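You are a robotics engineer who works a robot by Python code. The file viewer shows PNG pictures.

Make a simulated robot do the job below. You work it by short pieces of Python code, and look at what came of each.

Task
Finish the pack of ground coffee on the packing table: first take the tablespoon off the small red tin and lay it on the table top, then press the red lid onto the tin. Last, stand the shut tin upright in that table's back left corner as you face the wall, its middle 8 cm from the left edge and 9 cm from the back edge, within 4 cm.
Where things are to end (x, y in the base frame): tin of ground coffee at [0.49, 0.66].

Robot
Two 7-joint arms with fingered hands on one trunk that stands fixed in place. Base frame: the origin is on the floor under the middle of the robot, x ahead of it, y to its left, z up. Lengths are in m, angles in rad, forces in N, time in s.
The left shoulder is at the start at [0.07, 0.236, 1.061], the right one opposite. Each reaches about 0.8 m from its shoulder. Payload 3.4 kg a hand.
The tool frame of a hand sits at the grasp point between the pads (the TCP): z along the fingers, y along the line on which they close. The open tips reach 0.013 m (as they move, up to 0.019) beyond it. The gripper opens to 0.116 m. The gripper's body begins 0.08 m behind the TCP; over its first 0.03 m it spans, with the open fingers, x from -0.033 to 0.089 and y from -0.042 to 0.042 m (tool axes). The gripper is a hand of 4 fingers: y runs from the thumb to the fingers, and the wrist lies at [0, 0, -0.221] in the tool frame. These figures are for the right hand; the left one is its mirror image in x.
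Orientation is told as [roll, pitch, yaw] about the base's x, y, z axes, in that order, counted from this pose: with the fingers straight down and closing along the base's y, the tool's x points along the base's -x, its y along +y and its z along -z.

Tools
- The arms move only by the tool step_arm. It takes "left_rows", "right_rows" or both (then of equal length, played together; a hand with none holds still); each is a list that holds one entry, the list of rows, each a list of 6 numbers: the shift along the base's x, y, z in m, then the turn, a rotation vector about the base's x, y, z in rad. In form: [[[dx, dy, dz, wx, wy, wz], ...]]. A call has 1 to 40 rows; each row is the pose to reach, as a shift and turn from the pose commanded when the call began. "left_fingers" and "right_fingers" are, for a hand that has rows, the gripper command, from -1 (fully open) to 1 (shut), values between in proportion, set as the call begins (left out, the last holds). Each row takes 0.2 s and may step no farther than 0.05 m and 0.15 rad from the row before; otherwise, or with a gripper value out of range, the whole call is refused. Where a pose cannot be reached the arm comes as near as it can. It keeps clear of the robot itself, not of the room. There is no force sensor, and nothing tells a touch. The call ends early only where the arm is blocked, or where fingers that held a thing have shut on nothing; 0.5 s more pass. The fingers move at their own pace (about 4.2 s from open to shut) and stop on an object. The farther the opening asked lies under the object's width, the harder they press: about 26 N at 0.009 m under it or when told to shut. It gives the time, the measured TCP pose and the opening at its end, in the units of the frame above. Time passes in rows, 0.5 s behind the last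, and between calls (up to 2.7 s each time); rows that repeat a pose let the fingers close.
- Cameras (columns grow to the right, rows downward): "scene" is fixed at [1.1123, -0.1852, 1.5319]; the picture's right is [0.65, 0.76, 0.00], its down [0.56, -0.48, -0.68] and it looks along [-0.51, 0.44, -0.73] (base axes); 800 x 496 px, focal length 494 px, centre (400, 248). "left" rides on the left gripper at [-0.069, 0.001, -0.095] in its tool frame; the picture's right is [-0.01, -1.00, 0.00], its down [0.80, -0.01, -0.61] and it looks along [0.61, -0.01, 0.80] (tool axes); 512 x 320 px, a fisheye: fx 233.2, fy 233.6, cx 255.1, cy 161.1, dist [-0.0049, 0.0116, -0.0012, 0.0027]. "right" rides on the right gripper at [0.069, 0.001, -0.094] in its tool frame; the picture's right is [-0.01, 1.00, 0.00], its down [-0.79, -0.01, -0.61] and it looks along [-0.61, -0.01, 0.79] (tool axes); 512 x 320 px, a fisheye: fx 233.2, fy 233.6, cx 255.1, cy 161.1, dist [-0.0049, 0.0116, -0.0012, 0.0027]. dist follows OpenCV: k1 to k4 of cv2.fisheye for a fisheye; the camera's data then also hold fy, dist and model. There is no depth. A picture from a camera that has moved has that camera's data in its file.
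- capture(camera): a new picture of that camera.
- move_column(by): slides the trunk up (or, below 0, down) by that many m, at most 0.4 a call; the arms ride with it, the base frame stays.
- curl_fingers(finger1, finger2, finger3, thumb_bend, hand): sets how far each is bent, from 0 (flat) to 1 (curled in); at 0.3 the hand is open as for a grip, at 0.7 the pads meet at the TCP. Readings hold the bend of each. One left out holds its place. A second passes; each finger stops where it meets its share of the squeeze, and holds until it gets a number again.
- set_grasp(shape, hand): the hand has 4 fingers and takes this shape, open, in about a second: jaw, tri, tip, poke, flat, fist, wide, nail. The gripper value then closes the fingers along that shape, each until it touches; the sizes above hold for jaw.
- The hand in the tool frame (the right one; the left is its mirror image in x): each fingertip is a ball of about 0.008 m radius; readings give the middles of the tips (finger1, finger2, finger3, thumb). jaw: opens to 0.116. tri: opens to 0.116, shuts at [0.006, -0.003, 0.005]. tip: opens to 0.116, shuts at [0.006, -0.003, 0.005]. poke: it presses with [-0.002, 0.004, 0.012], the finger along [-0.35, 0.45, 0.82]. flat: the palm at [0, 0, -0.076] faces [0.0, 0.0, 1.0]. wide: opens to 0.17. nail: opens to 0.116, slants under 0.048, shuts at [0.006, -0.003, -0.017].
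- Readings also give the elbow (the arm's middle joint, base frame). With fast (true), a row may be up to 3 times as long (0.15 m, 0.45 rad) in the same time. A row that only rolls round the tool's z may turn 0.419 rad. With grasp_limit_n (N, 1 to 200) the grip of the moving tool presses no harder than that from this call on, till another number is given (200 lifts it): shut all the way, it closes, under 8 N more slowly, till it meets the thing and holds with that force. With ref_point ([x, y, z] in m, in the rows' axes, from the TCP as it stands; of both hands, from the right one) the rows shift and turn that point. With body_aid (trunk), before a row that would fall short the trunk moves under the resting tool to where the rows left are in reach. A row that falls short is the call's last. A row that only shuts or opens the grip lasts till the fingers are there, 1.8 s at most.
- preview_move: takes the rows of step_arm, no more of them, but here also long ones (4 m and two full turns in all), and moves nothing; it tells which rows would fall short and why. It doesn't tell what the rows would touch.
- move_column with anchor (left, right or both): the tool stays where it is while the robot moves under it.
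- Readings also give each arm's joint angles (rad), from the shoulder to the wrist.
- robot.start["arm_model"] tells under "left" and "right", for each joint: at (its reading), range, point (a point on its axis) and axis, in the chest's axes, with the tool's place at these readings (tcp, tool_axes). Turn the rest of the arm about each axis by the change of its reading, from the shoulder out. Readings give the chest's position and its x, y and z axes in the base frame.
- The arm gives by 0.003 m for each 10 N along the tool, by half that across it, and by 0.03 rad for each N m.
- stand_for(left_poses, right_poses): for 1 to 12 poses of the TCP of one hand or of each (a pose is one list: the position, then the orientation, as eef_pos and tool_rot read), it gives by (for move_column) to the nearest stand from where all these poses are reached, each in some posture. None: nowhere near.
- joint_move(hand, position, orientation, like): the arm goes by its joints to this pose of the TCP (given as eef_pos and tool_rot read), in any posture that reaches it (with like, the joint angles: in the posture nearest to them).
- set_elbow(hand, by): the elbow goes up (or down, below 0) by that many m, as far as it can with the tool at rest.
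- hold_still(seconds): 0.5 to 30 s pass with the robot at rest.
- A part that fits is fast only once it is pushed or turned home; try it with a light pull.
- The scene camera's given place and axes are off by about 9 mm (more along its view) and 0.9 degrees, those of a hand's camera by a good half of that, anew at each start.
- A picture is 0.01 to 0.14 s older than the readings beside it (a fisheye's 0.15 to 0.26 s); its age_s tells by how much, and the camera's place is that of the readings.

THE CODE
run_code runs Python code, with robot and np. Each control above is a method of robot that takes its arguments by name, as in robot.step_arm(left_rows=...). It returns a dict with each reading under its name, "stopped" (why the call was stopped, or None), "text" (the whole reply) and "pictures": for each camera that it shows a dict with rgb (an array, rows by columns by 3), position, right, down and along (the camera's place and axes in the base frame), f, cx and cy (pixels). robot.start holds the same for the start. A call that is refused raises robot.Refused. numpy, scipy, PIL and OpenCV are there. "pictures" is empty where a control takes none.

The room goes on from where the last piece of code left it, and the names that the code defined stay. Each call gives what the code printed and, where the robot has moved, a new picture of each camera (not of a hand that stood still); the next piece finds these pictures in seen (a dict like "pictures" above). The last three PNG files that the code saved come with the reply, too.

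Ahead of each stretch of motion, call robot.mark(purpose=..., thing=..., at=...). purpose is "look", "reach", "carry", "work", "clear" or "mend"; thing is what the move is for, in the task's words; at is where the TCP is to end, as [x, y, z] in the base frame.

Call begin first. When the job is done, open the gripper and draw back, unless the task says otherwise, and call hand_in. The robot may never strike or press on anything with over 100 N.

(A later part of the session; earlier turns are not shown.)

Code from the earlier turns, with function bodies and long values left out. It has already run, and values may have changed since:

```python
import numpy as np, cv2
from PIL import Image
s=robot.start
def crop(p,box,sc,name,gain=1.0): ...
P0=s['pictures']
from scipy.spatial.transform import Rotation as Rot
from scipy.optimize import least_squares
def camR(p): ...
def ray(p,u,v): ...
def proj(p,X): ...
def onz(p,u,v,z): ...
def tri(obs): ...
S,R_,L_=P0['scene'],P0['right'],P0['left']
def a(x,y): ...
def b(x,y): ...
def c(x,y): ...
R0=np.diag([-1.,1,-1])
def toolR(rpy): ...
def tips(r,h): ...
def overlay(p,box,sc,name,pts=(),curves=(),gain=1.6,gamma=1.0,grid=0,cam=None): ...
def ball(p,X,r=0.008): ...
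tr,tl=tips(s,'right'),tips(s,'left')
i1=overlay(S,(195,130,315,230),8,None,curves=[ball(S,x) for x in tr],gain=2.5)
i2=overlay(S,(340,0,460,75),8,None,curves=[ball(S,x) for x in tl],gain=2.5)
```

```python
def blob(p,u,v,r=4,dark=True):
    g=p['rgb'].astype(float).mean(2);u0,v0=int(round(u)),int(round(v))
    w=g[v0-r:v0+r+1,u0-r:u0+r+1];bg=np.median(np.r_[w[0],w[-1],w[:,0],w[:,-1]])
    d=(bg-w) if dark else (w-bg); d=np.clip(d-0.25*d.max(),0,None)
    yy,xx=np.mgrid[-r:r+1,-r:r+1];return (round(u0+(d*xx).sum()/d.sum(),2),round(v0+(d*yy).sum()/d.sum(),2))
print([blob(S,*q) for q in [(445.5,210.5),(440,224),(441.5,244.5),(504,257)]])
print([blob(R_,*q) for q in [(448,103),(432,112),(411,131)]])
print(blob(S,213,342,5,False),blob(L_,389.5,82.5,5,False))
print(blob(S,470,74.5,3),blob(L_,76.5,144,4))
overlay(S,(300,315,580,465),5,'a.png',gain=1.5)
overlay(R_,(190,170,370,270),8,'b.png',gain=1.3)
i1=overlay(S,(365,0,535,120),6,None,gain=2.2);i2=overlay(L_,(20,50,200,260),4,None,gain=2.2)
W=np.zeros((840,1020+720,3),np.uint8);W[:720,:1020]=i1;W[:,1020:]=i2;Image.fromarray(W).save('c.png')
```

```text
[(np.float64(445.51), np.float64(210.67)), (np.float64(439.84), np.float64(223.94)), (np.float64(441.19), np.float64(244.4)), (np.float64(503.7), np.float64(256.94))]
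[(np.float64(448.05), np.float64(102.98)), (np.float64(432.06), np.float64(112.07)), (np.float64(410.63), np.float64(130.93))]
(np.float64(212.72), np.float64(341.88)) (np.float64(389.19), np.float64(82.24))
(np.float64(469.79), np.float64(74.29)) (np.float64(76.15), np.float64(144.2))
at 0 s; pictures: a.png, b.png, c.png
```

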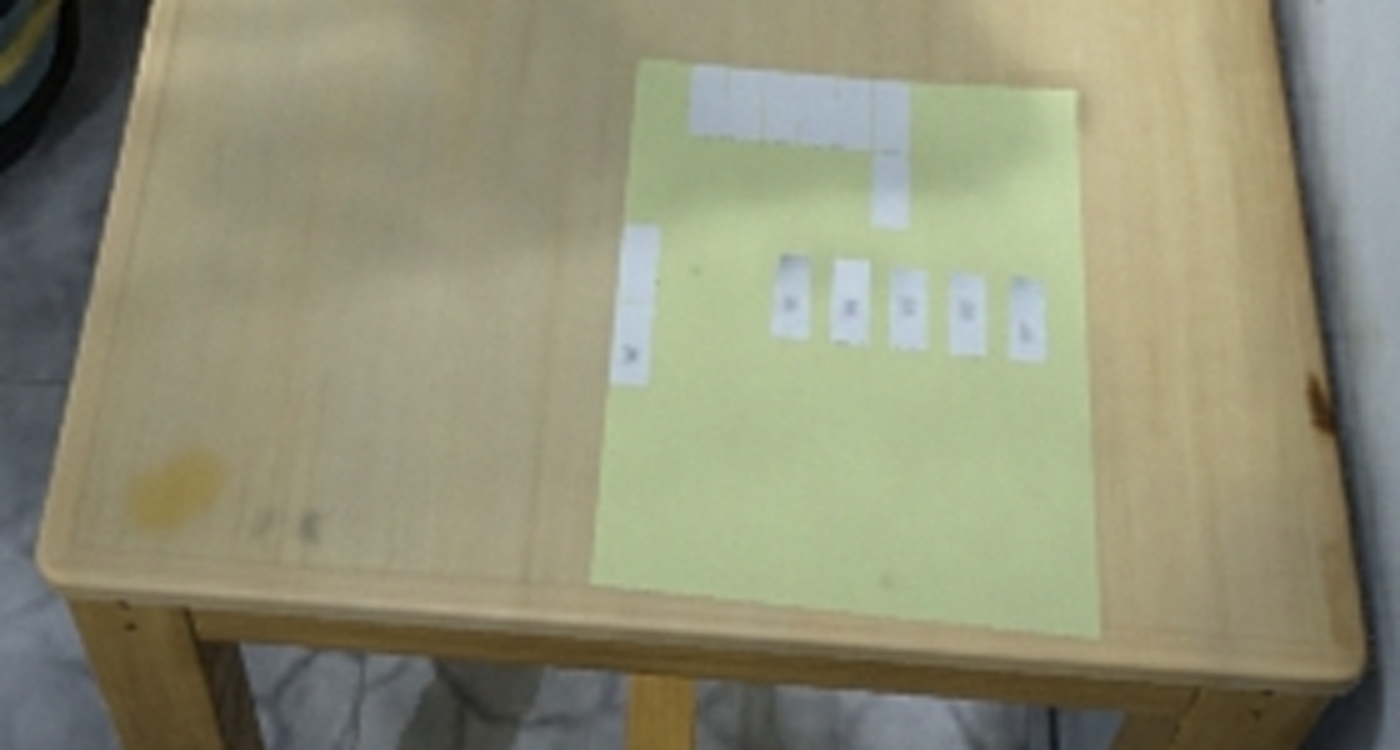

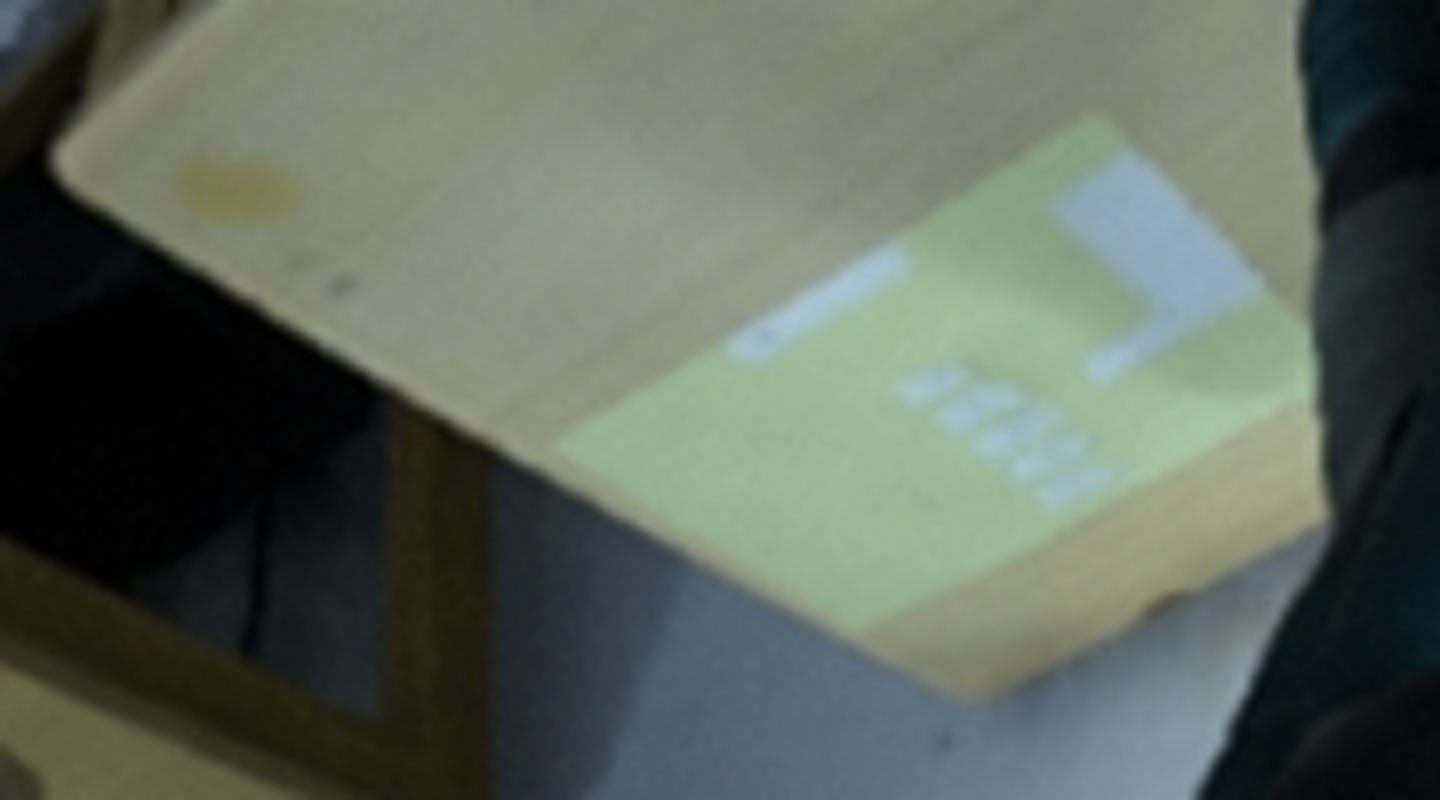

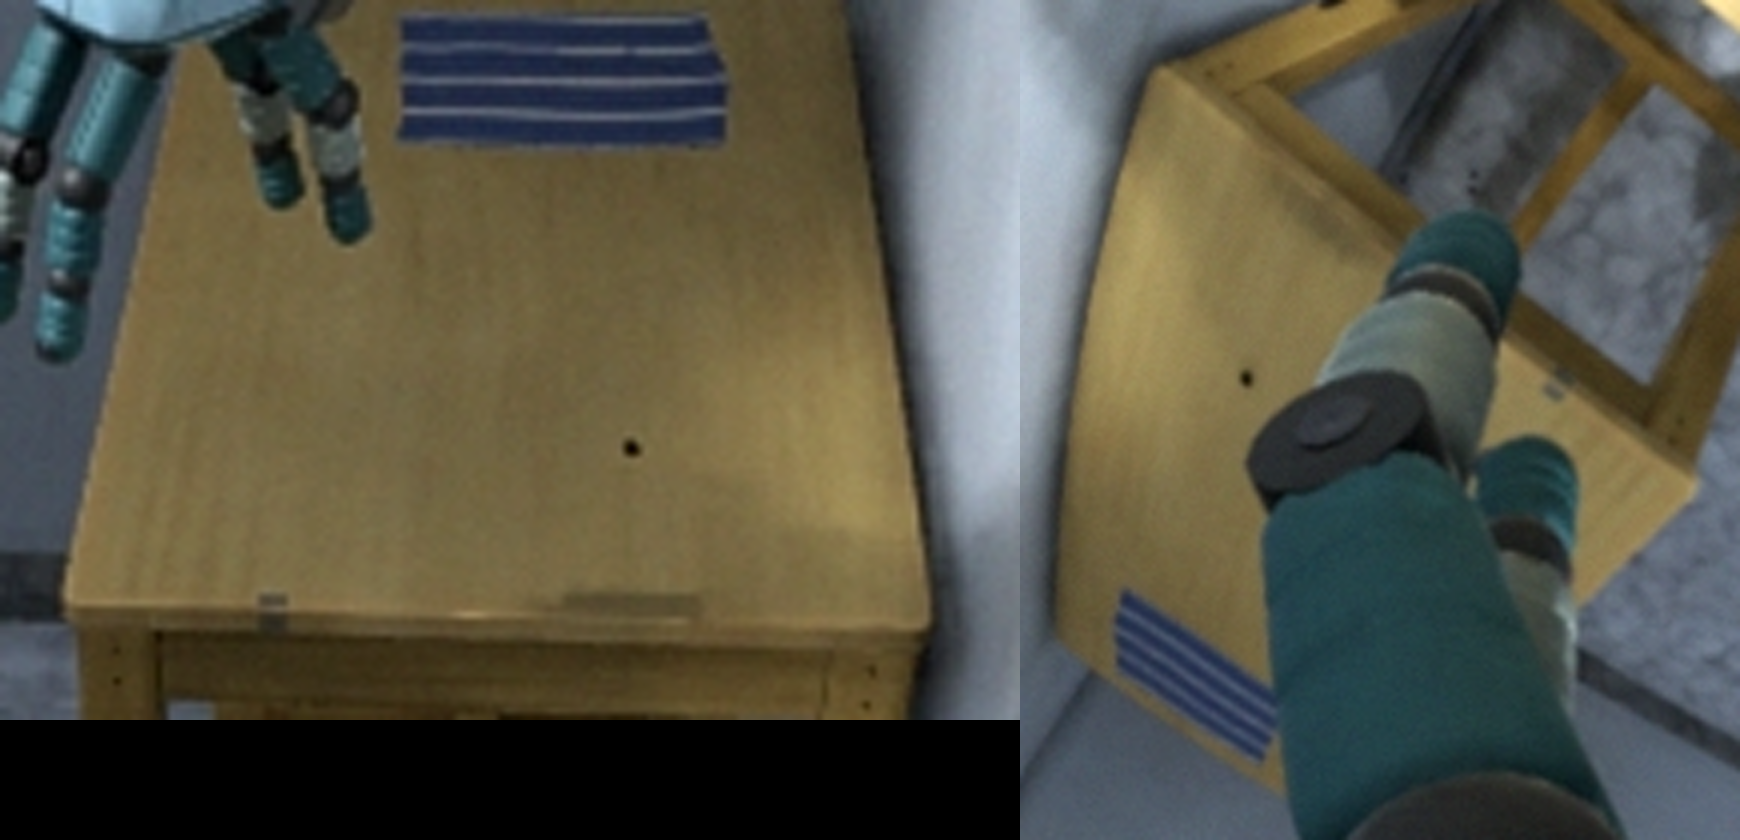

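```python
def px(box,sc,x,y): return (box[0]+(x+0.5)/sc-0.5,box[1]+(y+0.5)/sc-0.5)
V={'S':('scene',S),'R':('right',R_),'L':('left',L_)}
def corr(p,d):
    q=dict(p);R=camR(p);U,_,Vt=np.linalg.svd(R);R=U@Vt
    q['position']=p['position']+R@d[:3];R=R@Rot.from_rotvec(d[3:6]).as_matrix()
    q['right'],q['down'],q['along']=R.T;return q
known=[]  # view,X,uv,sigma
for X,q,sg in zip(tr,[(718,315),(812,397),(257,668),(175,577)],[1.5,.6,.6,.6]): known.append(('S',X,px((195,130),8,*q),sg))
for X,q in zip(tl,[(665,293),(574,248),(190,400),(278,452)]): known.append(('S',X,px((340,0),8,*q),.6))
for X,q in zip(tr,[(1205,165),(1140,380),(280,391),(211,174)]): known.append(('R',X,px((80,80),4,*q),1.5))
for X,q in zip(tl,[(203,149),(268,368),(1136,371),(1200,153)]): known.append(('L',X,px((80,80),4,*q),1.5))
sa=lambda x,y:px((300,315),5,x,y); rb=lambda x,y:px((190,170),8,x,y)
sc_=lambda x,y:px((365,0),6,x,y); lc=lambda x,y:px((20,50),4,x-1020,y)
feat={ # name:(dz above table or None, obs)
'b1':(0.003,[('S',(445.51,210.67),.3),('R',(448.05,102.98),.3)]),
'b2':(0.003,[('S',(439.84,223.94),.3),('R',(432.06,112.07),.3)]),
'b3':(0.003,[('S',(441.19,244.4),.3),('R',(410.63,130.93),.3)]),
'led':(None,[('S',(212.72,341.88),.4),('L',(389.19,82.24),.4)]),
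'estop':(None,[('S',(283,298.3),.8),('L',c(780,458)[1:],.8)]),
'b5':(None,[('S',(469.79,74.29),.3),('L',(76.15,144.2),.3)]),
'sh1':(0.0005,[('S',sa(638,60),.5),('R',rb(1095,110),.6)]),
'sh2':(0.0005,[('S',sa(590,583),.5),('R',rb(548,443),.7)]),
'sh3':(0.0005,[('S',sa(1101,638),.5),('R',rb(856,632),.7)]),
'st':(0,[('S',sa(309,526),.5),('R',rb(342,286),.5)]),
'st2':(0,[('S',sa(178,491),.8),('R',rb(236,188),.8)]),
'cl1':(None,[('S',sc_(724,147),.7),('L',lc(1126,588),.7)]),
'cl2':(None,[('S',sc_(401,15),.7),('L',lc(1262,764),.7)]),
'tape':(None,[('S',sc_(273,601),.5),('L',lc(1553,391),.5)]),
'knob':(None,[('S',a(406,203)[1:],.7),('L',c(321,331)[1:],.4)]),
'spend':(None,[('S',a(395,263)[1:],.7),('R',b(803,300)[1:],.7),('L',c(592,108)[1:],.7)]),
'sptip':(None,[('S',a(318,657)[1:],1),('R',b(328,868)[1:],1)]),
}
def solve():
    names=list(feat);X0=[tri([(V[v][1],*uv) for v,uv,_ in feat[n][1]])[0] for n in names]
    hv=[v for v in V if V[v][0]!='scene']
    def unpack(x):
        D={'scene':x[0:6],'right':x[6:12],'left':x[12:18]}
        o=19+3*len(names)
        E={v:x[o+6*i:o+6*i+6] for i,v in enumerate(hv)}
        C={v:corr(V[v][1],D[V[v][0]]+E.get(v,0)) for v in V}
        return D,C,x[18],dict(zip(names,x[19:o].reshape(-1,3))),E
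    def res(x,show=False):
        D,C,zt,X,E=unpack(x);r=[]
        r+=list(D['scene']/[.007,.007,.012,.012,.012,.012])
        for h in('right','left'): r+=list(D[h]/[.003,.003,.004,.007,.007,.007])
        for v in E: r+=list(E[v]/[.0005,.0005,.0005,.0015,.0015,.0015])
        for v,P,uv,sg in known:
            e=proj(C[v],P)[0]-uv;r+=list(e/sg)
            if show: print(v,'tip',e.round(1),end='; ')
        for n in names:
            dz,ob=feat[n]
            if dz is not None: r.append((X[n][2]-zt-dz)/0.0007)
            es=[]
            for v,uv,sg in ob: e=proj(C[v],X[n])[0]-uv;r+=list(e/sg);es.append((v,e.round(1).tolist()))
            if show: print('\n',n,X[n],es,end='')
        return np.array(r)
    o=least_squares(res,np.r_[np.zeros(18),0.72,np.ravel(X0),np.zeros(6*len(hv))],x_scale=0.01,loss='soft_l1',f_scale=2)
    res(o.x,True);cov=np.linalg.inv(o.jac.T@o.jac);sd=np.sqrt(np.diag(cov))
    D,C,zt,X,E=unpack(o.x);print('\n',D,'zt',zt,sd[18],'cost',o.cost)
    print({n:sd[19+3*i:22+3*i] for i,n in enumerate(names) if n in('knob','spend','sptip')})
    return D,C,zt,X
D,C,zt,X=solve()
for q in [(366,146),(529.5,152),(573,449),(306.5,430)]: print(onz(C['S'],*q,zt))
```

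```text
S tip [ 0.6 -0.4]; S tip [-0.1 -0.2]; S tip [-0.1  0.7]; S tip [ 0.1 -0.5]; S tip [-0.3  0.1]; S tip [-0.4 -0.1]; S tip [0.4 0.3]; S tip [ 0.7 -0.2]; R tip [ 0.3 -0.6]; R tip [-1.3  0.3]; R tip [-0.4  0.8]; R tip [ 0.3 -0.7]; L tip [ 0.  -0.8]; L tip [0.2 1.1]; L tip [-0.4  0.1]; L tip [0.1 0.4]; 
 b1 [0.5159 0.4432 0.7019] [('S', [-0.1, -0.1]), ('R', [0.0, 0.1])]
 b2 [0.5406 0.4019 0.7025] [('S', [0.1, 0.1]), ('R', [-0.1, -0.1])]
 b3 [0.589  0.3598 0.7021] [('S', [-0.1, 0.0]), ('R', [0.1, 0.1])]
 led [ 0.1311 -0.1202  0.2398] [('S', [0.0, 0.0]), ('L', [0.0, 0.0])]
 estop [0.1326 0.1239 0.2434] [('S', [-0.0, -0.0]), ('L', [-0.0, -0.0])]
 b5 [0.1005 0.9521 0.6998] [('S', [-0.0, 0.0]), ('L', [-0.0, 0.0])]
 sh1 [0.7278 0.1909 0.6997] [('S', [0.0, 0.0]), ('R', [0.0, -0.0])]
 sh2 [0.8694 0.0398 0.6996] [('S', [-0.0, -0.0]), ('R', [-0.0, 0.2])]
 sh3 [0.9923 0.1546 0.6998] [('S', [0.0, 0.0]), ('R', [-0.0, -0.2])]
 st [ 0.7925 -0.0197  0.6993] [('S', [-0.0, 0.1]), ('R', [0.1, -0.1])]
 st2 [ 0.7529 -0.0463  0.6992] [('S', [-0.1, -0.0]), ('R', [0.1, 0.2])]
 cl1 [-0.1444  1.2896  0.6869] [('S', [0.1, -0.3]), ('L', [0.3, -0.2])]
 cl2 [-0.3963  1.2405  0.7083] [('S', [-0.0, -0.1]), ('L', [0.0, -0.1])]
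 tape [0.0834 0.7086 0.6972] [('S', [0.1, 0.0]), ('L', [0.0, 0.0])]
 knob [0.2947 0.4537 0.7286] [('S', [-0.1, -0.0]), ('L', [-0.0, -0.0])]
 spend [0.3654 0.3919 0.779 ] [('S', [-0.7, 0.5]), ('R', [0.4, 0.1]), ('L', [-0.2, -0.1])]
 sptip [0.4926 0.269  0.8065] [('S', [0.5, -1.1]), ('R', [-0.9, -0.1])]
 {'scene': array([-0.0006,  0.0086,  0.0133, -0.0087, -0.0174,  0.0068]), 'right': array([-0.0022, -0.0002, -0.0001,  0.0014,  0.0047,  0.0087]), 'left': array([-0.002 ,  0.0028,  0.0022,  0.0037,  0.0023,  0.002 ])} zt 0.6992101770864587 0.001935350439277505 cost 11.731829535440934
{'knob': array([0.0016, 0.0012, 0.0027]), 'spend': array([0.0013, 0.0013, 0.0016]), 'sptip': array([0.0017, 0.0024, 0.0028])}
[0.183  0.4604 0.6992]
[0.4979 0.7738 0.6992]
[1.0554 0.2116 0.6992]
[ 0.7461 -0.1002  0.6992]
at 0 s; pictures: none, as the robot has not moved
```

```python
def circ(cx,cy,z,r,n=120):
    t=np.linspace(0,2*np.pi,n);return np.stack([cx+r*np.cos(t),cy+r*np.sin(t),np.full(n,z)],1)
def dcurve(cam,Cv,uvs):
    P=proj(cam,Cv);A,B=P[:-1],P[1:];out=[]
    for q in np.array(uvs):
        e=B-A;t=np.clip(((q-A)*e).sum(1)/(e*e).sum(1),0,1);d=q-(A+t[:,None]*e);n=np.linalg.norm(d,axis=1);i=n.argmin()
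        out.append(n[i]*np.sign(e[i,0]*d[i,1]-e[i,1]*d[i,0]))
    return np.array(out)
A_=lambda L:[a(*q)[1:] for q in L];B_=lambda L:[b(*q)[1:] for q in L];C_=lambda L:[c(*q)[1:] for q in L]
rimS=A_([(212,440),(222,480),(262,520),(440,522),(485,490),(505,440),(490,402),(455,372),(418,355),(305,355),(255,380),(225,408)])
rimR=B_([(463,600),(463,555),(478,490),(510,435),(560,390),(610,375),(665,398),(700,440),(720,540),(708,600),(680,665),(620,725),(565,742),(520,727)])
rimL=C_([(790,10),(830,33),(880,43),(930,33),(970,5)])
botS=A_([(245,748),(280,783),(330,803),(380,807),(440,793),(490,755)])
botR=B_([(310,281),(260,300),(220,355),(197,430),(200,490),(225,545)])
def f(x):
    cx,cy,z,r,rb_=x;T=circ(cx,cy,z,r);B=circ(cx,cy,zt+0.001,rb_)
    return np.r_[dcurve(C['S'],T,rimS),dcurve(C['R'],T,rimR),dcurve(C['L'],T,rimL),dcurve(C['S'],B,botS),dcurve(C['R'],B,botR)]
o=least_squares(f,[0.43,0.33,0.79,0.037,0.037],x_scale=0.01);tin=o.x;print(tin,o.fun.round(1))
lidL=C_([(190,310),(205,250),(250,205),(315,189),(385,210),(435,260),(450,320),(432,385),(385,425),(320,440),(255,422),(207,375)])
lidS=A_([(281,265),(300,215),(350,183),(410,172),(470,183),(520,215),(541,262)])
def f2(x):
    T=circ(*x);return np.r_[dcurve(C['L'],T,lidL),dcurve(C['S'],T,lidS)]
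o=least_squares(f2,[0.295,0.453,0.71,0.04],x_scale=0.01);lid=o.x;print(lid,o.fun.round(1))
cur=[circ(*tin[:4]),circ(tin[0],tin[1],zt,tin[4]),circ(*lid),circ(lid[0],lid[1],zt,lid[3]),circ(*X['knob'],0.008)]
overlay(S,(355,140,425,230),14,'a.png',curves=cur,cam=C['S'],gamma=.7)
overlay(R_,(390,0,500,120),10,'b.png',curves=cur,cam=C['R'],gamma=.7,gain=1.3)
overlay(L_,(230,0,380,85),10,'c.png',curves=cur,cam=C['L'],gamma=.7)
```

```text
[0.4288 0.3309 0.7934 0.0366 0.036 ] [ 0.1 -0.2  0.1  0.   0.  -0.  -0.2 -0.2  0.   0.2 -0.   0.  -0.4 -0.1  0.2 -0.  -0.2 -0.3 -0.9 -0.5  0.  -0.   0.2  0.2  0.2 -0.2  0.5  0.6  0.6  0.3 -0.1
 -0.1 -0.2 -0.2 -0.1 -0.2 -0.3 -0.2  0.2 -0.3  0.1  0.4  0.6]
[0.2955 0.4534 0.7102 0.0388] [-0.3  0.3  0.6  0.2 -0.5 -0.3 -0.   0.6  0.4  0.2 -0.2 -0.3 -0.6 -0.3  0.1  0.3 -0.1 -0.4 -0. ]
at 0 s; pictures: a.png, b.png, c.png
```

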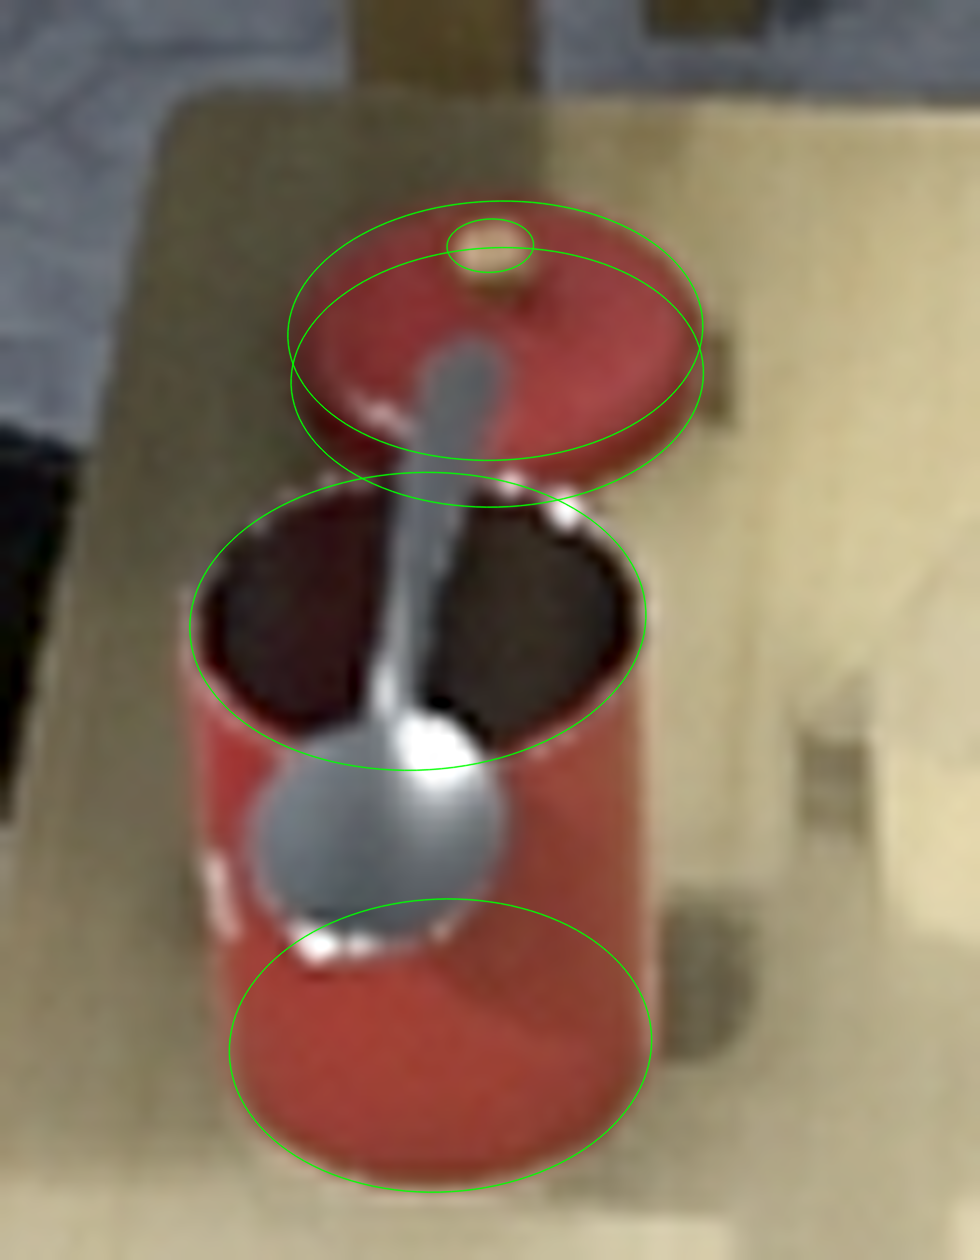

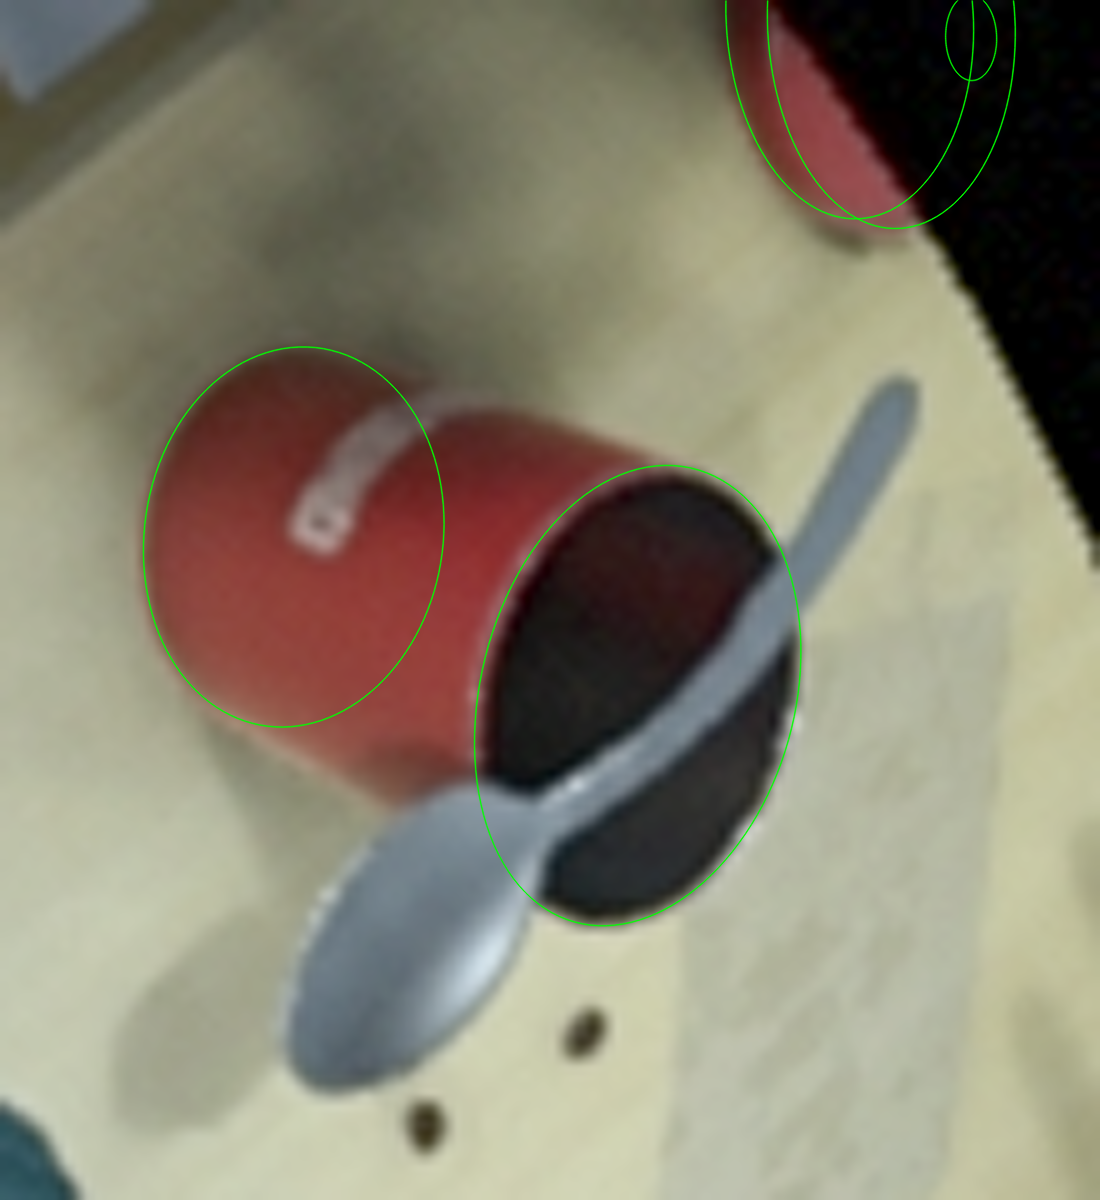

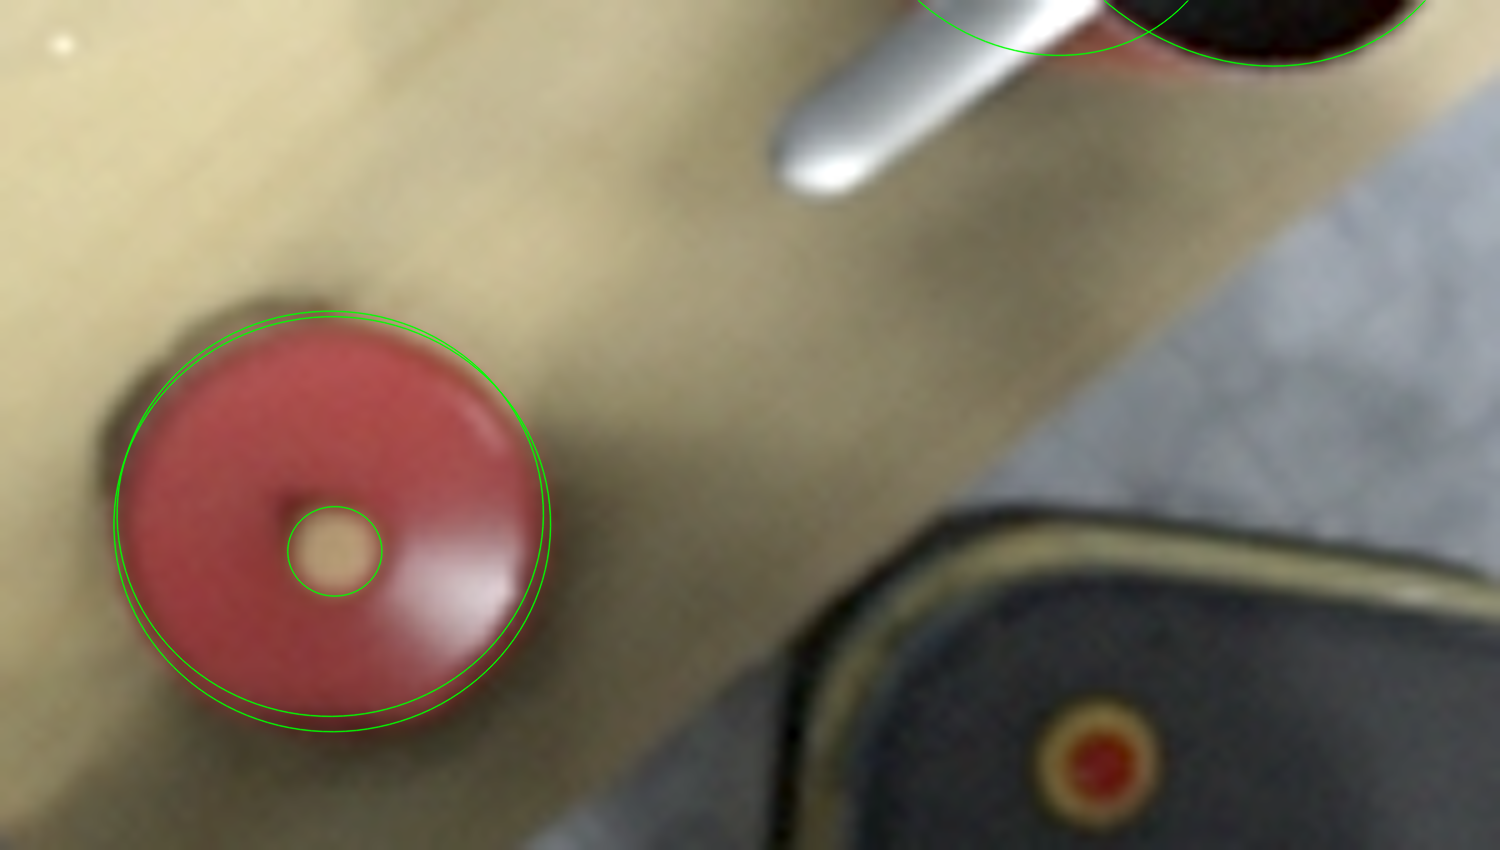

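```python
s14=lambda x,y:px((355,140),14,x,y); r10=lambda x,y:px((390,0),10,x,y); l10=lambda x,y:px((230,0),10,x,y)
cS=[s14(*q) for q in [(472,338),(462,385),(440,470),(428,540),(412,620),(402,690),(395,735),(378,840),(358,955)]]
def onS(uv,cam):
    o,d=ray(cam,*uv)
    def f(t):
        q=proj(C['S'],o+t[0]*d)[0];P=np.array(cS);return [q[0]-np.interp(q[1],P[:,1],P[:,0])]
    t=least_squares(f,[0.4]).x[0];return o+t*d
sp=np.array([onS(r10(*q),C['R']) for q in [(905,375),(885,420),(835,510),(780,610),(725,680),(650,745),(590,787),(545,820),(410,935),(310,1080)]])
u=(sp[0]-sp[-1])[:2];u/=np.linalg.norm(u);n=np.array([u[1],-u[0]])
print('dir',u,np.degrees(np.arctan2(u[1],u[0])))
for p_ in sp: print(p_,'along',round((p_[:2]-tin[:2])@u,4),'across',round((p_[:2]-tin[:2])@n,4))
for q1,q2,z in [((420,385),(505,390),.783),((400,470),(480,478),.795),((387,620),(442,622),.803),((372,690),(430,692),.803),((250,840),(505,840),.805)]:
    print('w',np.linalg.norm(onz(C['S'],*s14(*q1),z)-onz(C['S'],*s14(*q2),z)))
print('wL',np.linalg.norm(onz(C['L'],*l10(800,100),.783)-onz(C['L'],*l10(868,180),.783)))
def topview(p,cam,z,x0,x1,y0,y1,res,gain=1.5,grid=0.05):
    xs=np.arange(x1,x0,-res);ys=np.arange(y1,y0,-res)
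    XX,YY=np.meshgrid(xs,ys,indexing='ij');uv=proj(cam,np.stack([XX.ravel(),YY.ravel(),np.full(XX.size,z)],1)).astype(np.float32)
    im=cv2.remap(p['rgb'],uv[:,0].reshape(XX.shape),uv[:,1].reshape(XX.shape),cv2.INTER_CUBIC)
    im=np.ascontiguousarray(np.clip(im*float(gain),0,255).astype(np.uint8))
    if grid:
        for gx in np.arange(np.ceil(x0/grid)*grid,x1,grid):
            r=int(round((x1-gx)/res));cv2.line(im,(0,r),(im.shape[1],r),(0,120,255),1);cv2.putText(im,'x%.3f'%gx,(2,r-2),0,.4,(0,255,255))
        for gy in np.arange(np.ceil(y0/grid)*grid,y1,grid):
            r=int(round((y1-gy)/res));cv2.line(im,(r,0),(r,im.shape[0]),(0,120,255),1);cv2.putText(im,'y%.3f'%gy,(r+2,12),0,.4,(0,255,255))
    return im
Image.fromarray(topview(S,C['S'],zt,0.12,0.9,0,0.85,0.0007)).save('a.png')
```

```text
dir [-0.7164  0.6977] 135.75450510109545
[0.3654 0.3931 0.7776] along 0.0888 across 0.0003
[0.374  0.3851 0.7819] along 0.0771 across 0.0006
[0.3909 0.3688 0.7894] along 0.0535 across 0.0007
[0.4085 0.3519 0.7974] along 0.0292 across 0.0009
[0.4211 0.3398 0.8004] along 0.0117 across 0.0011
[0.4338 0.3266 0.8007] along -0.0067 across 0.0004
[0.4426 0.3175 0.7992] along -0.0193 across 0.0
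[0.4492 0.3108 0.7983] along -0.0288 across -0.0002
[0.4705 0.2894 0.7983] along -0.0589 across -0.0006
[0.4917 0.27   0.8071] along -0.0876 across 0.0003
w 0.014446382511126862
w 0.013337047398373091
w 0.008743697431805978
w 0.00912364632585686
w 0.03900456523131213
wL 0.01534831037602715
at 0 s; pictures: a.png
```

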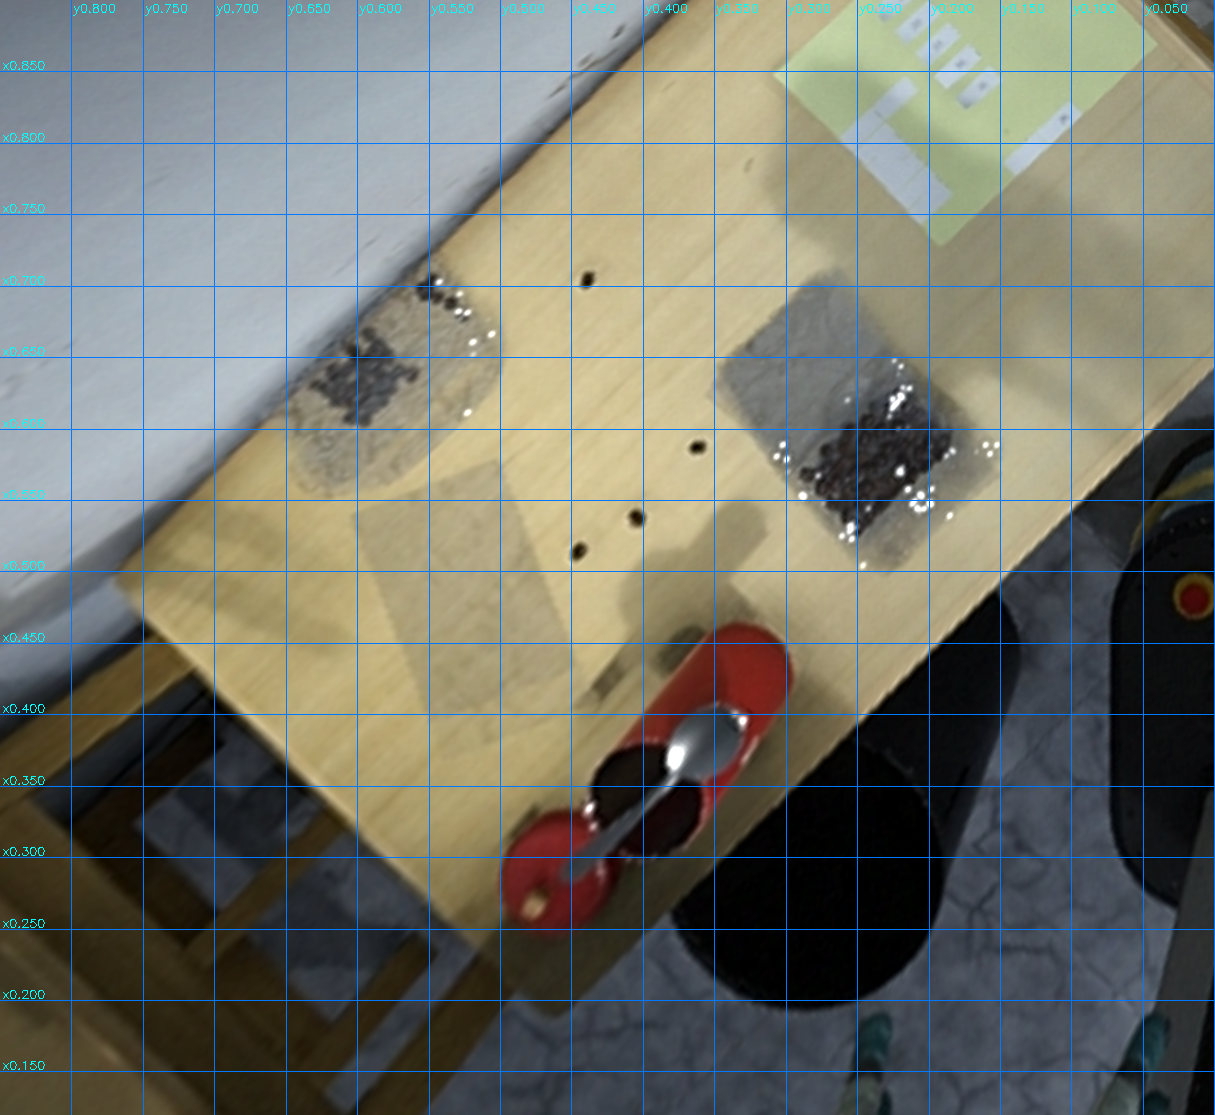

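```python
cmdP=np.array(s['left_eef_pos'],float);cmdR=toolR(s['left_tool_rot'])
def pose_R(yaw,tilt=0):
    # tilt>0: fingers lean toward the yaw direction
    return Rot.from_euler('z',np.radians(yaw)).as_matrix()@Rot.from_euler('y',-np.radians(tilt)).as_matrix()@R0
def row(P,R): return list(map(float,np.r_[np.array(P)-cmdP,Rot.from_matrix(R@cmdR.T).as_rotvec()]))
def an(a_,n_,z): return np.r_[tin[:2]+a_*u+n_*n,z]
chain=[(an(0,0,.87),pose_R(-44.25)),(an(0,0,.803),pose_R(-44.25)),(an(0,0,.85),pose_R(-44.25)),(an(-.03,.066,.84),pose_R(-80,-6)),(an(-.03,.066,.717),pose_R(-80,-6)),(an(-.03,.066,.85),pose_R(-70)),
([.2955,.4534,.83],pose_R(-20)),([.2955,.4534,.714],pose_R(-20)),([.2955,.4534,.84],pose_R(-20)),(an(0,0,.84),pose_R(0)),(an(0,0,.79),pose_R(0)),(an(0,0,.765),pose_R(10,20)),(an(0,0,.82),pose_R(10,20)),([.49,.657,.82],pose_R(40,20)),([.49,.657,.765],pose_R(40,20))]
r=robot.preview_move(left_rows=[[row(*q) for q in chain]]);print(r['text'])
```

```text
every row is in reach
left fingertips at the last pose, as now bent (base frame): [[0.462, 0.719, 0.768], [0.435, 0.696, 0.755], [0.52, 0.595, 0.754], [0.547, 0.618, 0.768]]
at 0 s; pictures: scene
```

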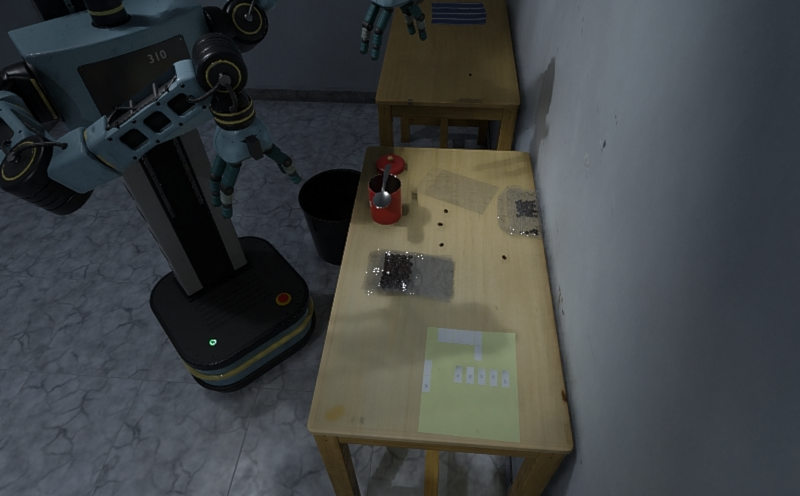

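```python
from scipy.interpolate import PchipInterpolator
def grip(w): return float(np.clip(1-2*w/0.116,-1,1))
def rows_for(wps,N=None,ease=True):
    K=np.array([np.zeros(6)]+[row(*q) for q in wps]);d=np.diff(K,axis=0)
    L=np.maximum(np.maximum(np.linalg.norm(d[:,:3],axis=1),np.linalg.norm(d[:,3:],axis=1)/3),1e-6);T=np.r_[0,np.cumsum(L)]
    f=PchipInterpolator(T/T[-1],K);N=N or 2
    while True:
        t=np.arange(N+1)/N;e=(0.35*t+0.65*(3*t**2-2*t**3)) if ease else t
        Q=f(e);dd=np.diff(Q,axis=0)
        if np.linalg.norm(dd[:,:3],axis=1).max()<0.042 and np.linalg.norm(dd[:,3:],axis=1).max()<0.13: return Q[1:]
        N+=1
def report(r):
    print('stopped',r['stopped'],'t',r['t']);print('cmd',cmdP,'meas',r['left_eef_pos'],'err',np.array(r['left_eef_pos'])-cmdP,'rot',r['left_tool_rot'],'roterr',Rot.from_matrix(toolR(r['left_tool_rot'])@cmdR.T).as_rotvec())
    print('w',r['left_width'],r['left_bend'],r['left_fingertips']);print('q',r['left_joint angles'],'elbow',r['left_elbow'],'chest',r['chest position'])
def go(wps,N=None,fingers=None,ease=True,**kw):
    global cmdP,cmdR,last
    Q=rows_for(wps,N,ease)
    if fingers is not None: kw['left_fingers']=fingers
    last=robot.step_arm(left_rows=[Q.tolist()],**kw)
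    cmdP=np.array(wps[-1][0],float);cmdR=wps[-1][1];print(len(Q),'rows');report(last)
    if last['stopped']: print(last['text'])
    return last
Rs=pose_R(-44.25)
robot.mark(purpose='reach',thing='tablespoon',at=an(0,0,.803).tolist())
r=go([(an(0.025,0,.90),pose_R(-40)),(an(0,0,.84),Rs)],N=15,fingers=grip(0.020))
print(r['text'])
```

```text
15 rows
stopped None t 4.3
cmd [0.4288 0.3309 0.84  ] meas [0.4278, 0.329, 0.8417] err [-0.001  -0.0019  0.0017] rot [-0.004, -0.004, -0.771] roterr [-0.0057 -0.0001  0.0013]
w 0.0207 [0.63, 0.63, 0.63, 0.63] [[-0.0193, 0.0173, 0.0045], [0.0189, 0.0183, 0.003], [0.0183, -0.0183, 0.0044], [-0.0197, -0.0183, 0.0056]]
q [-0.534, 2.183, 0.305, 1.97, 1.974, -1.105, 1.361] elbow [0.1762, 0.4547, 1.1862] chest [0.0035, 0.0012, 1.0612]
t: 4.3
left_eef_pos: [0.4278, 0.329, 0.8417]
left_tool_rot: [-0.004, -0.004, -0.771]
left_width: 0.0207
left_shape: jaw
left_bend: [0.63, 0.63, 0.63, 0.63]
left_fingertips: [[-0.0193, 0.0173, 0.0045], [0.0189, 0.0183, 0.003], [0.0183, -0.0183, 0.0044], [-0.0197, -0.0183, 0.0056]]
left_joint angles: [-0.534, 2.183, 0.305, 1.97, 1.974, -1.105, 1.361]
left_elbow: [0.1762, 0.4547, 1.1862]
right_eef_pos: [0.4576, 0.0364, 0.9677]
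right_tool_rot: [-0.002, 0.002, 0.0]
right_width: 0.1159
right_shape: jaw
right_bend: [0.3, 0.3, 0.3, 0.3]
right_fingertips: [[0.0188, 0.0666, 0.0051], [-0.0192, 0.0659, 0.005], [-0.0194, -0.0668, 0.0049], [0.0195, -0.0654, 0.0048]]
right_joint angles: [1.539, 0.031, -1.107, 1.335, 1.419, -2.012, -0.309]
right_elbow: [0.3461, -0.22, 1.0644]
left joints allow a turn about the tool's z of: [4.363, -1.745]
trunk travel left (down, up): [-0.568, 0.372]
chest position: [0.0035, 0.0012, 1.0612]
chest axes: [[1.0, 0.0, -0.0027], [0.0, 1.0, -0.0014], [0.0027, 0.0014, 1.0]]
at 4 s; pictures: scene, left
```

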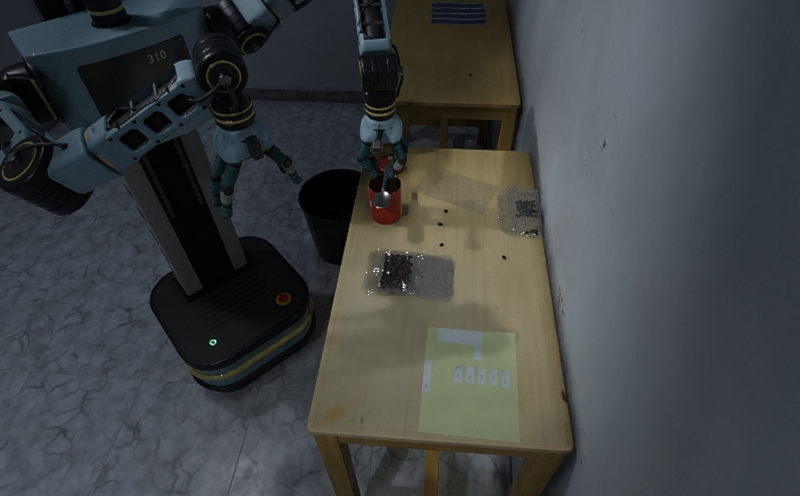

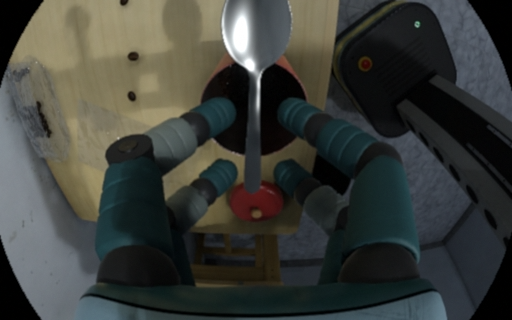

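```python
r1=robot.capture(camera='left');L1=r1['pictures']['left'];S1=seen['scene'];print(r1.keys())
print({k:v for k,v in L1.items() if k!='rgb'});print({k:v for k,v in seen['left'].items() if k!='rgb'})
try: report(r1)
except Exception as e: print(e); r1=r
cL1=corr(L1,D['left']);t1=tips(r1,'left')
overlay(L1,(170,0,350,240),5,'a.png',curves=cur+[sp]+[ball(cL1,x) for x in t1],cam=cL1,gamma=.7,gain=1.3)
overlay(S1,(345,130,425,230),11,'b.png',curves=[ball(S,x) for x in t1],cam=C['S'],gamma=.7)
print(proj(cL1,[X[k] for k in('b1','b2','b3','led','estop','knob')]),blob(L1,131,96,7),blob(L1,133,56,8),blob(L1,417,24,5,False))
```

```text
dict_keys(['stopped', 'text', 'taken', 'pictures'])
{'position': array([0.4784, 0.2826, 0.9366]), 'right': array([-0.692 , -0.7219,  0.0038]), 'down': array([-0.5735,  0.553 ,  0.6044]), 'along': array([-0.4384,  0.416 , -0.7967]), 'f': 233.2, 'cx': 255.1, 'cy': 161.1, 'fy': 233.6, 'dist': array([-0.0049,  0.0116, -0.0012,  0.0027]), 'model': 'fisheye', 'age_s': 0.174}
{'position': array([0.4784, 0.2826, 0.9366]), 'right': array([-0.692 , -0.7219,  0.0038]), 'down': array([-0.5735,  0.553 ,  0.6044]), 'along': array([-0.4384,  0.416 , -0.7967]), 'f': 233.2, 'cx': 255.1, 'cy': 161.1, 'fy': 233.6, 'dist': array([-0.0049,  0.0116, -0.0012,  0.0027]), 'model': 'fisheye', 'age_s': 0.174}
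't'
[[132.0641  94.6897]
 [133.8082  54.4986]
 [123.8441  -2.8858]
 [417.478   23.6503]
 [365.8942  63.2891]
 [258.2484 214.0152]] (np.float64(131.39), np.float64(95.98)) (np.float64(132.8), np.float64(56.2)) (np.float64(416.77), np.float64(23.97))
at 4 s; pictures: a.png, b.png
```

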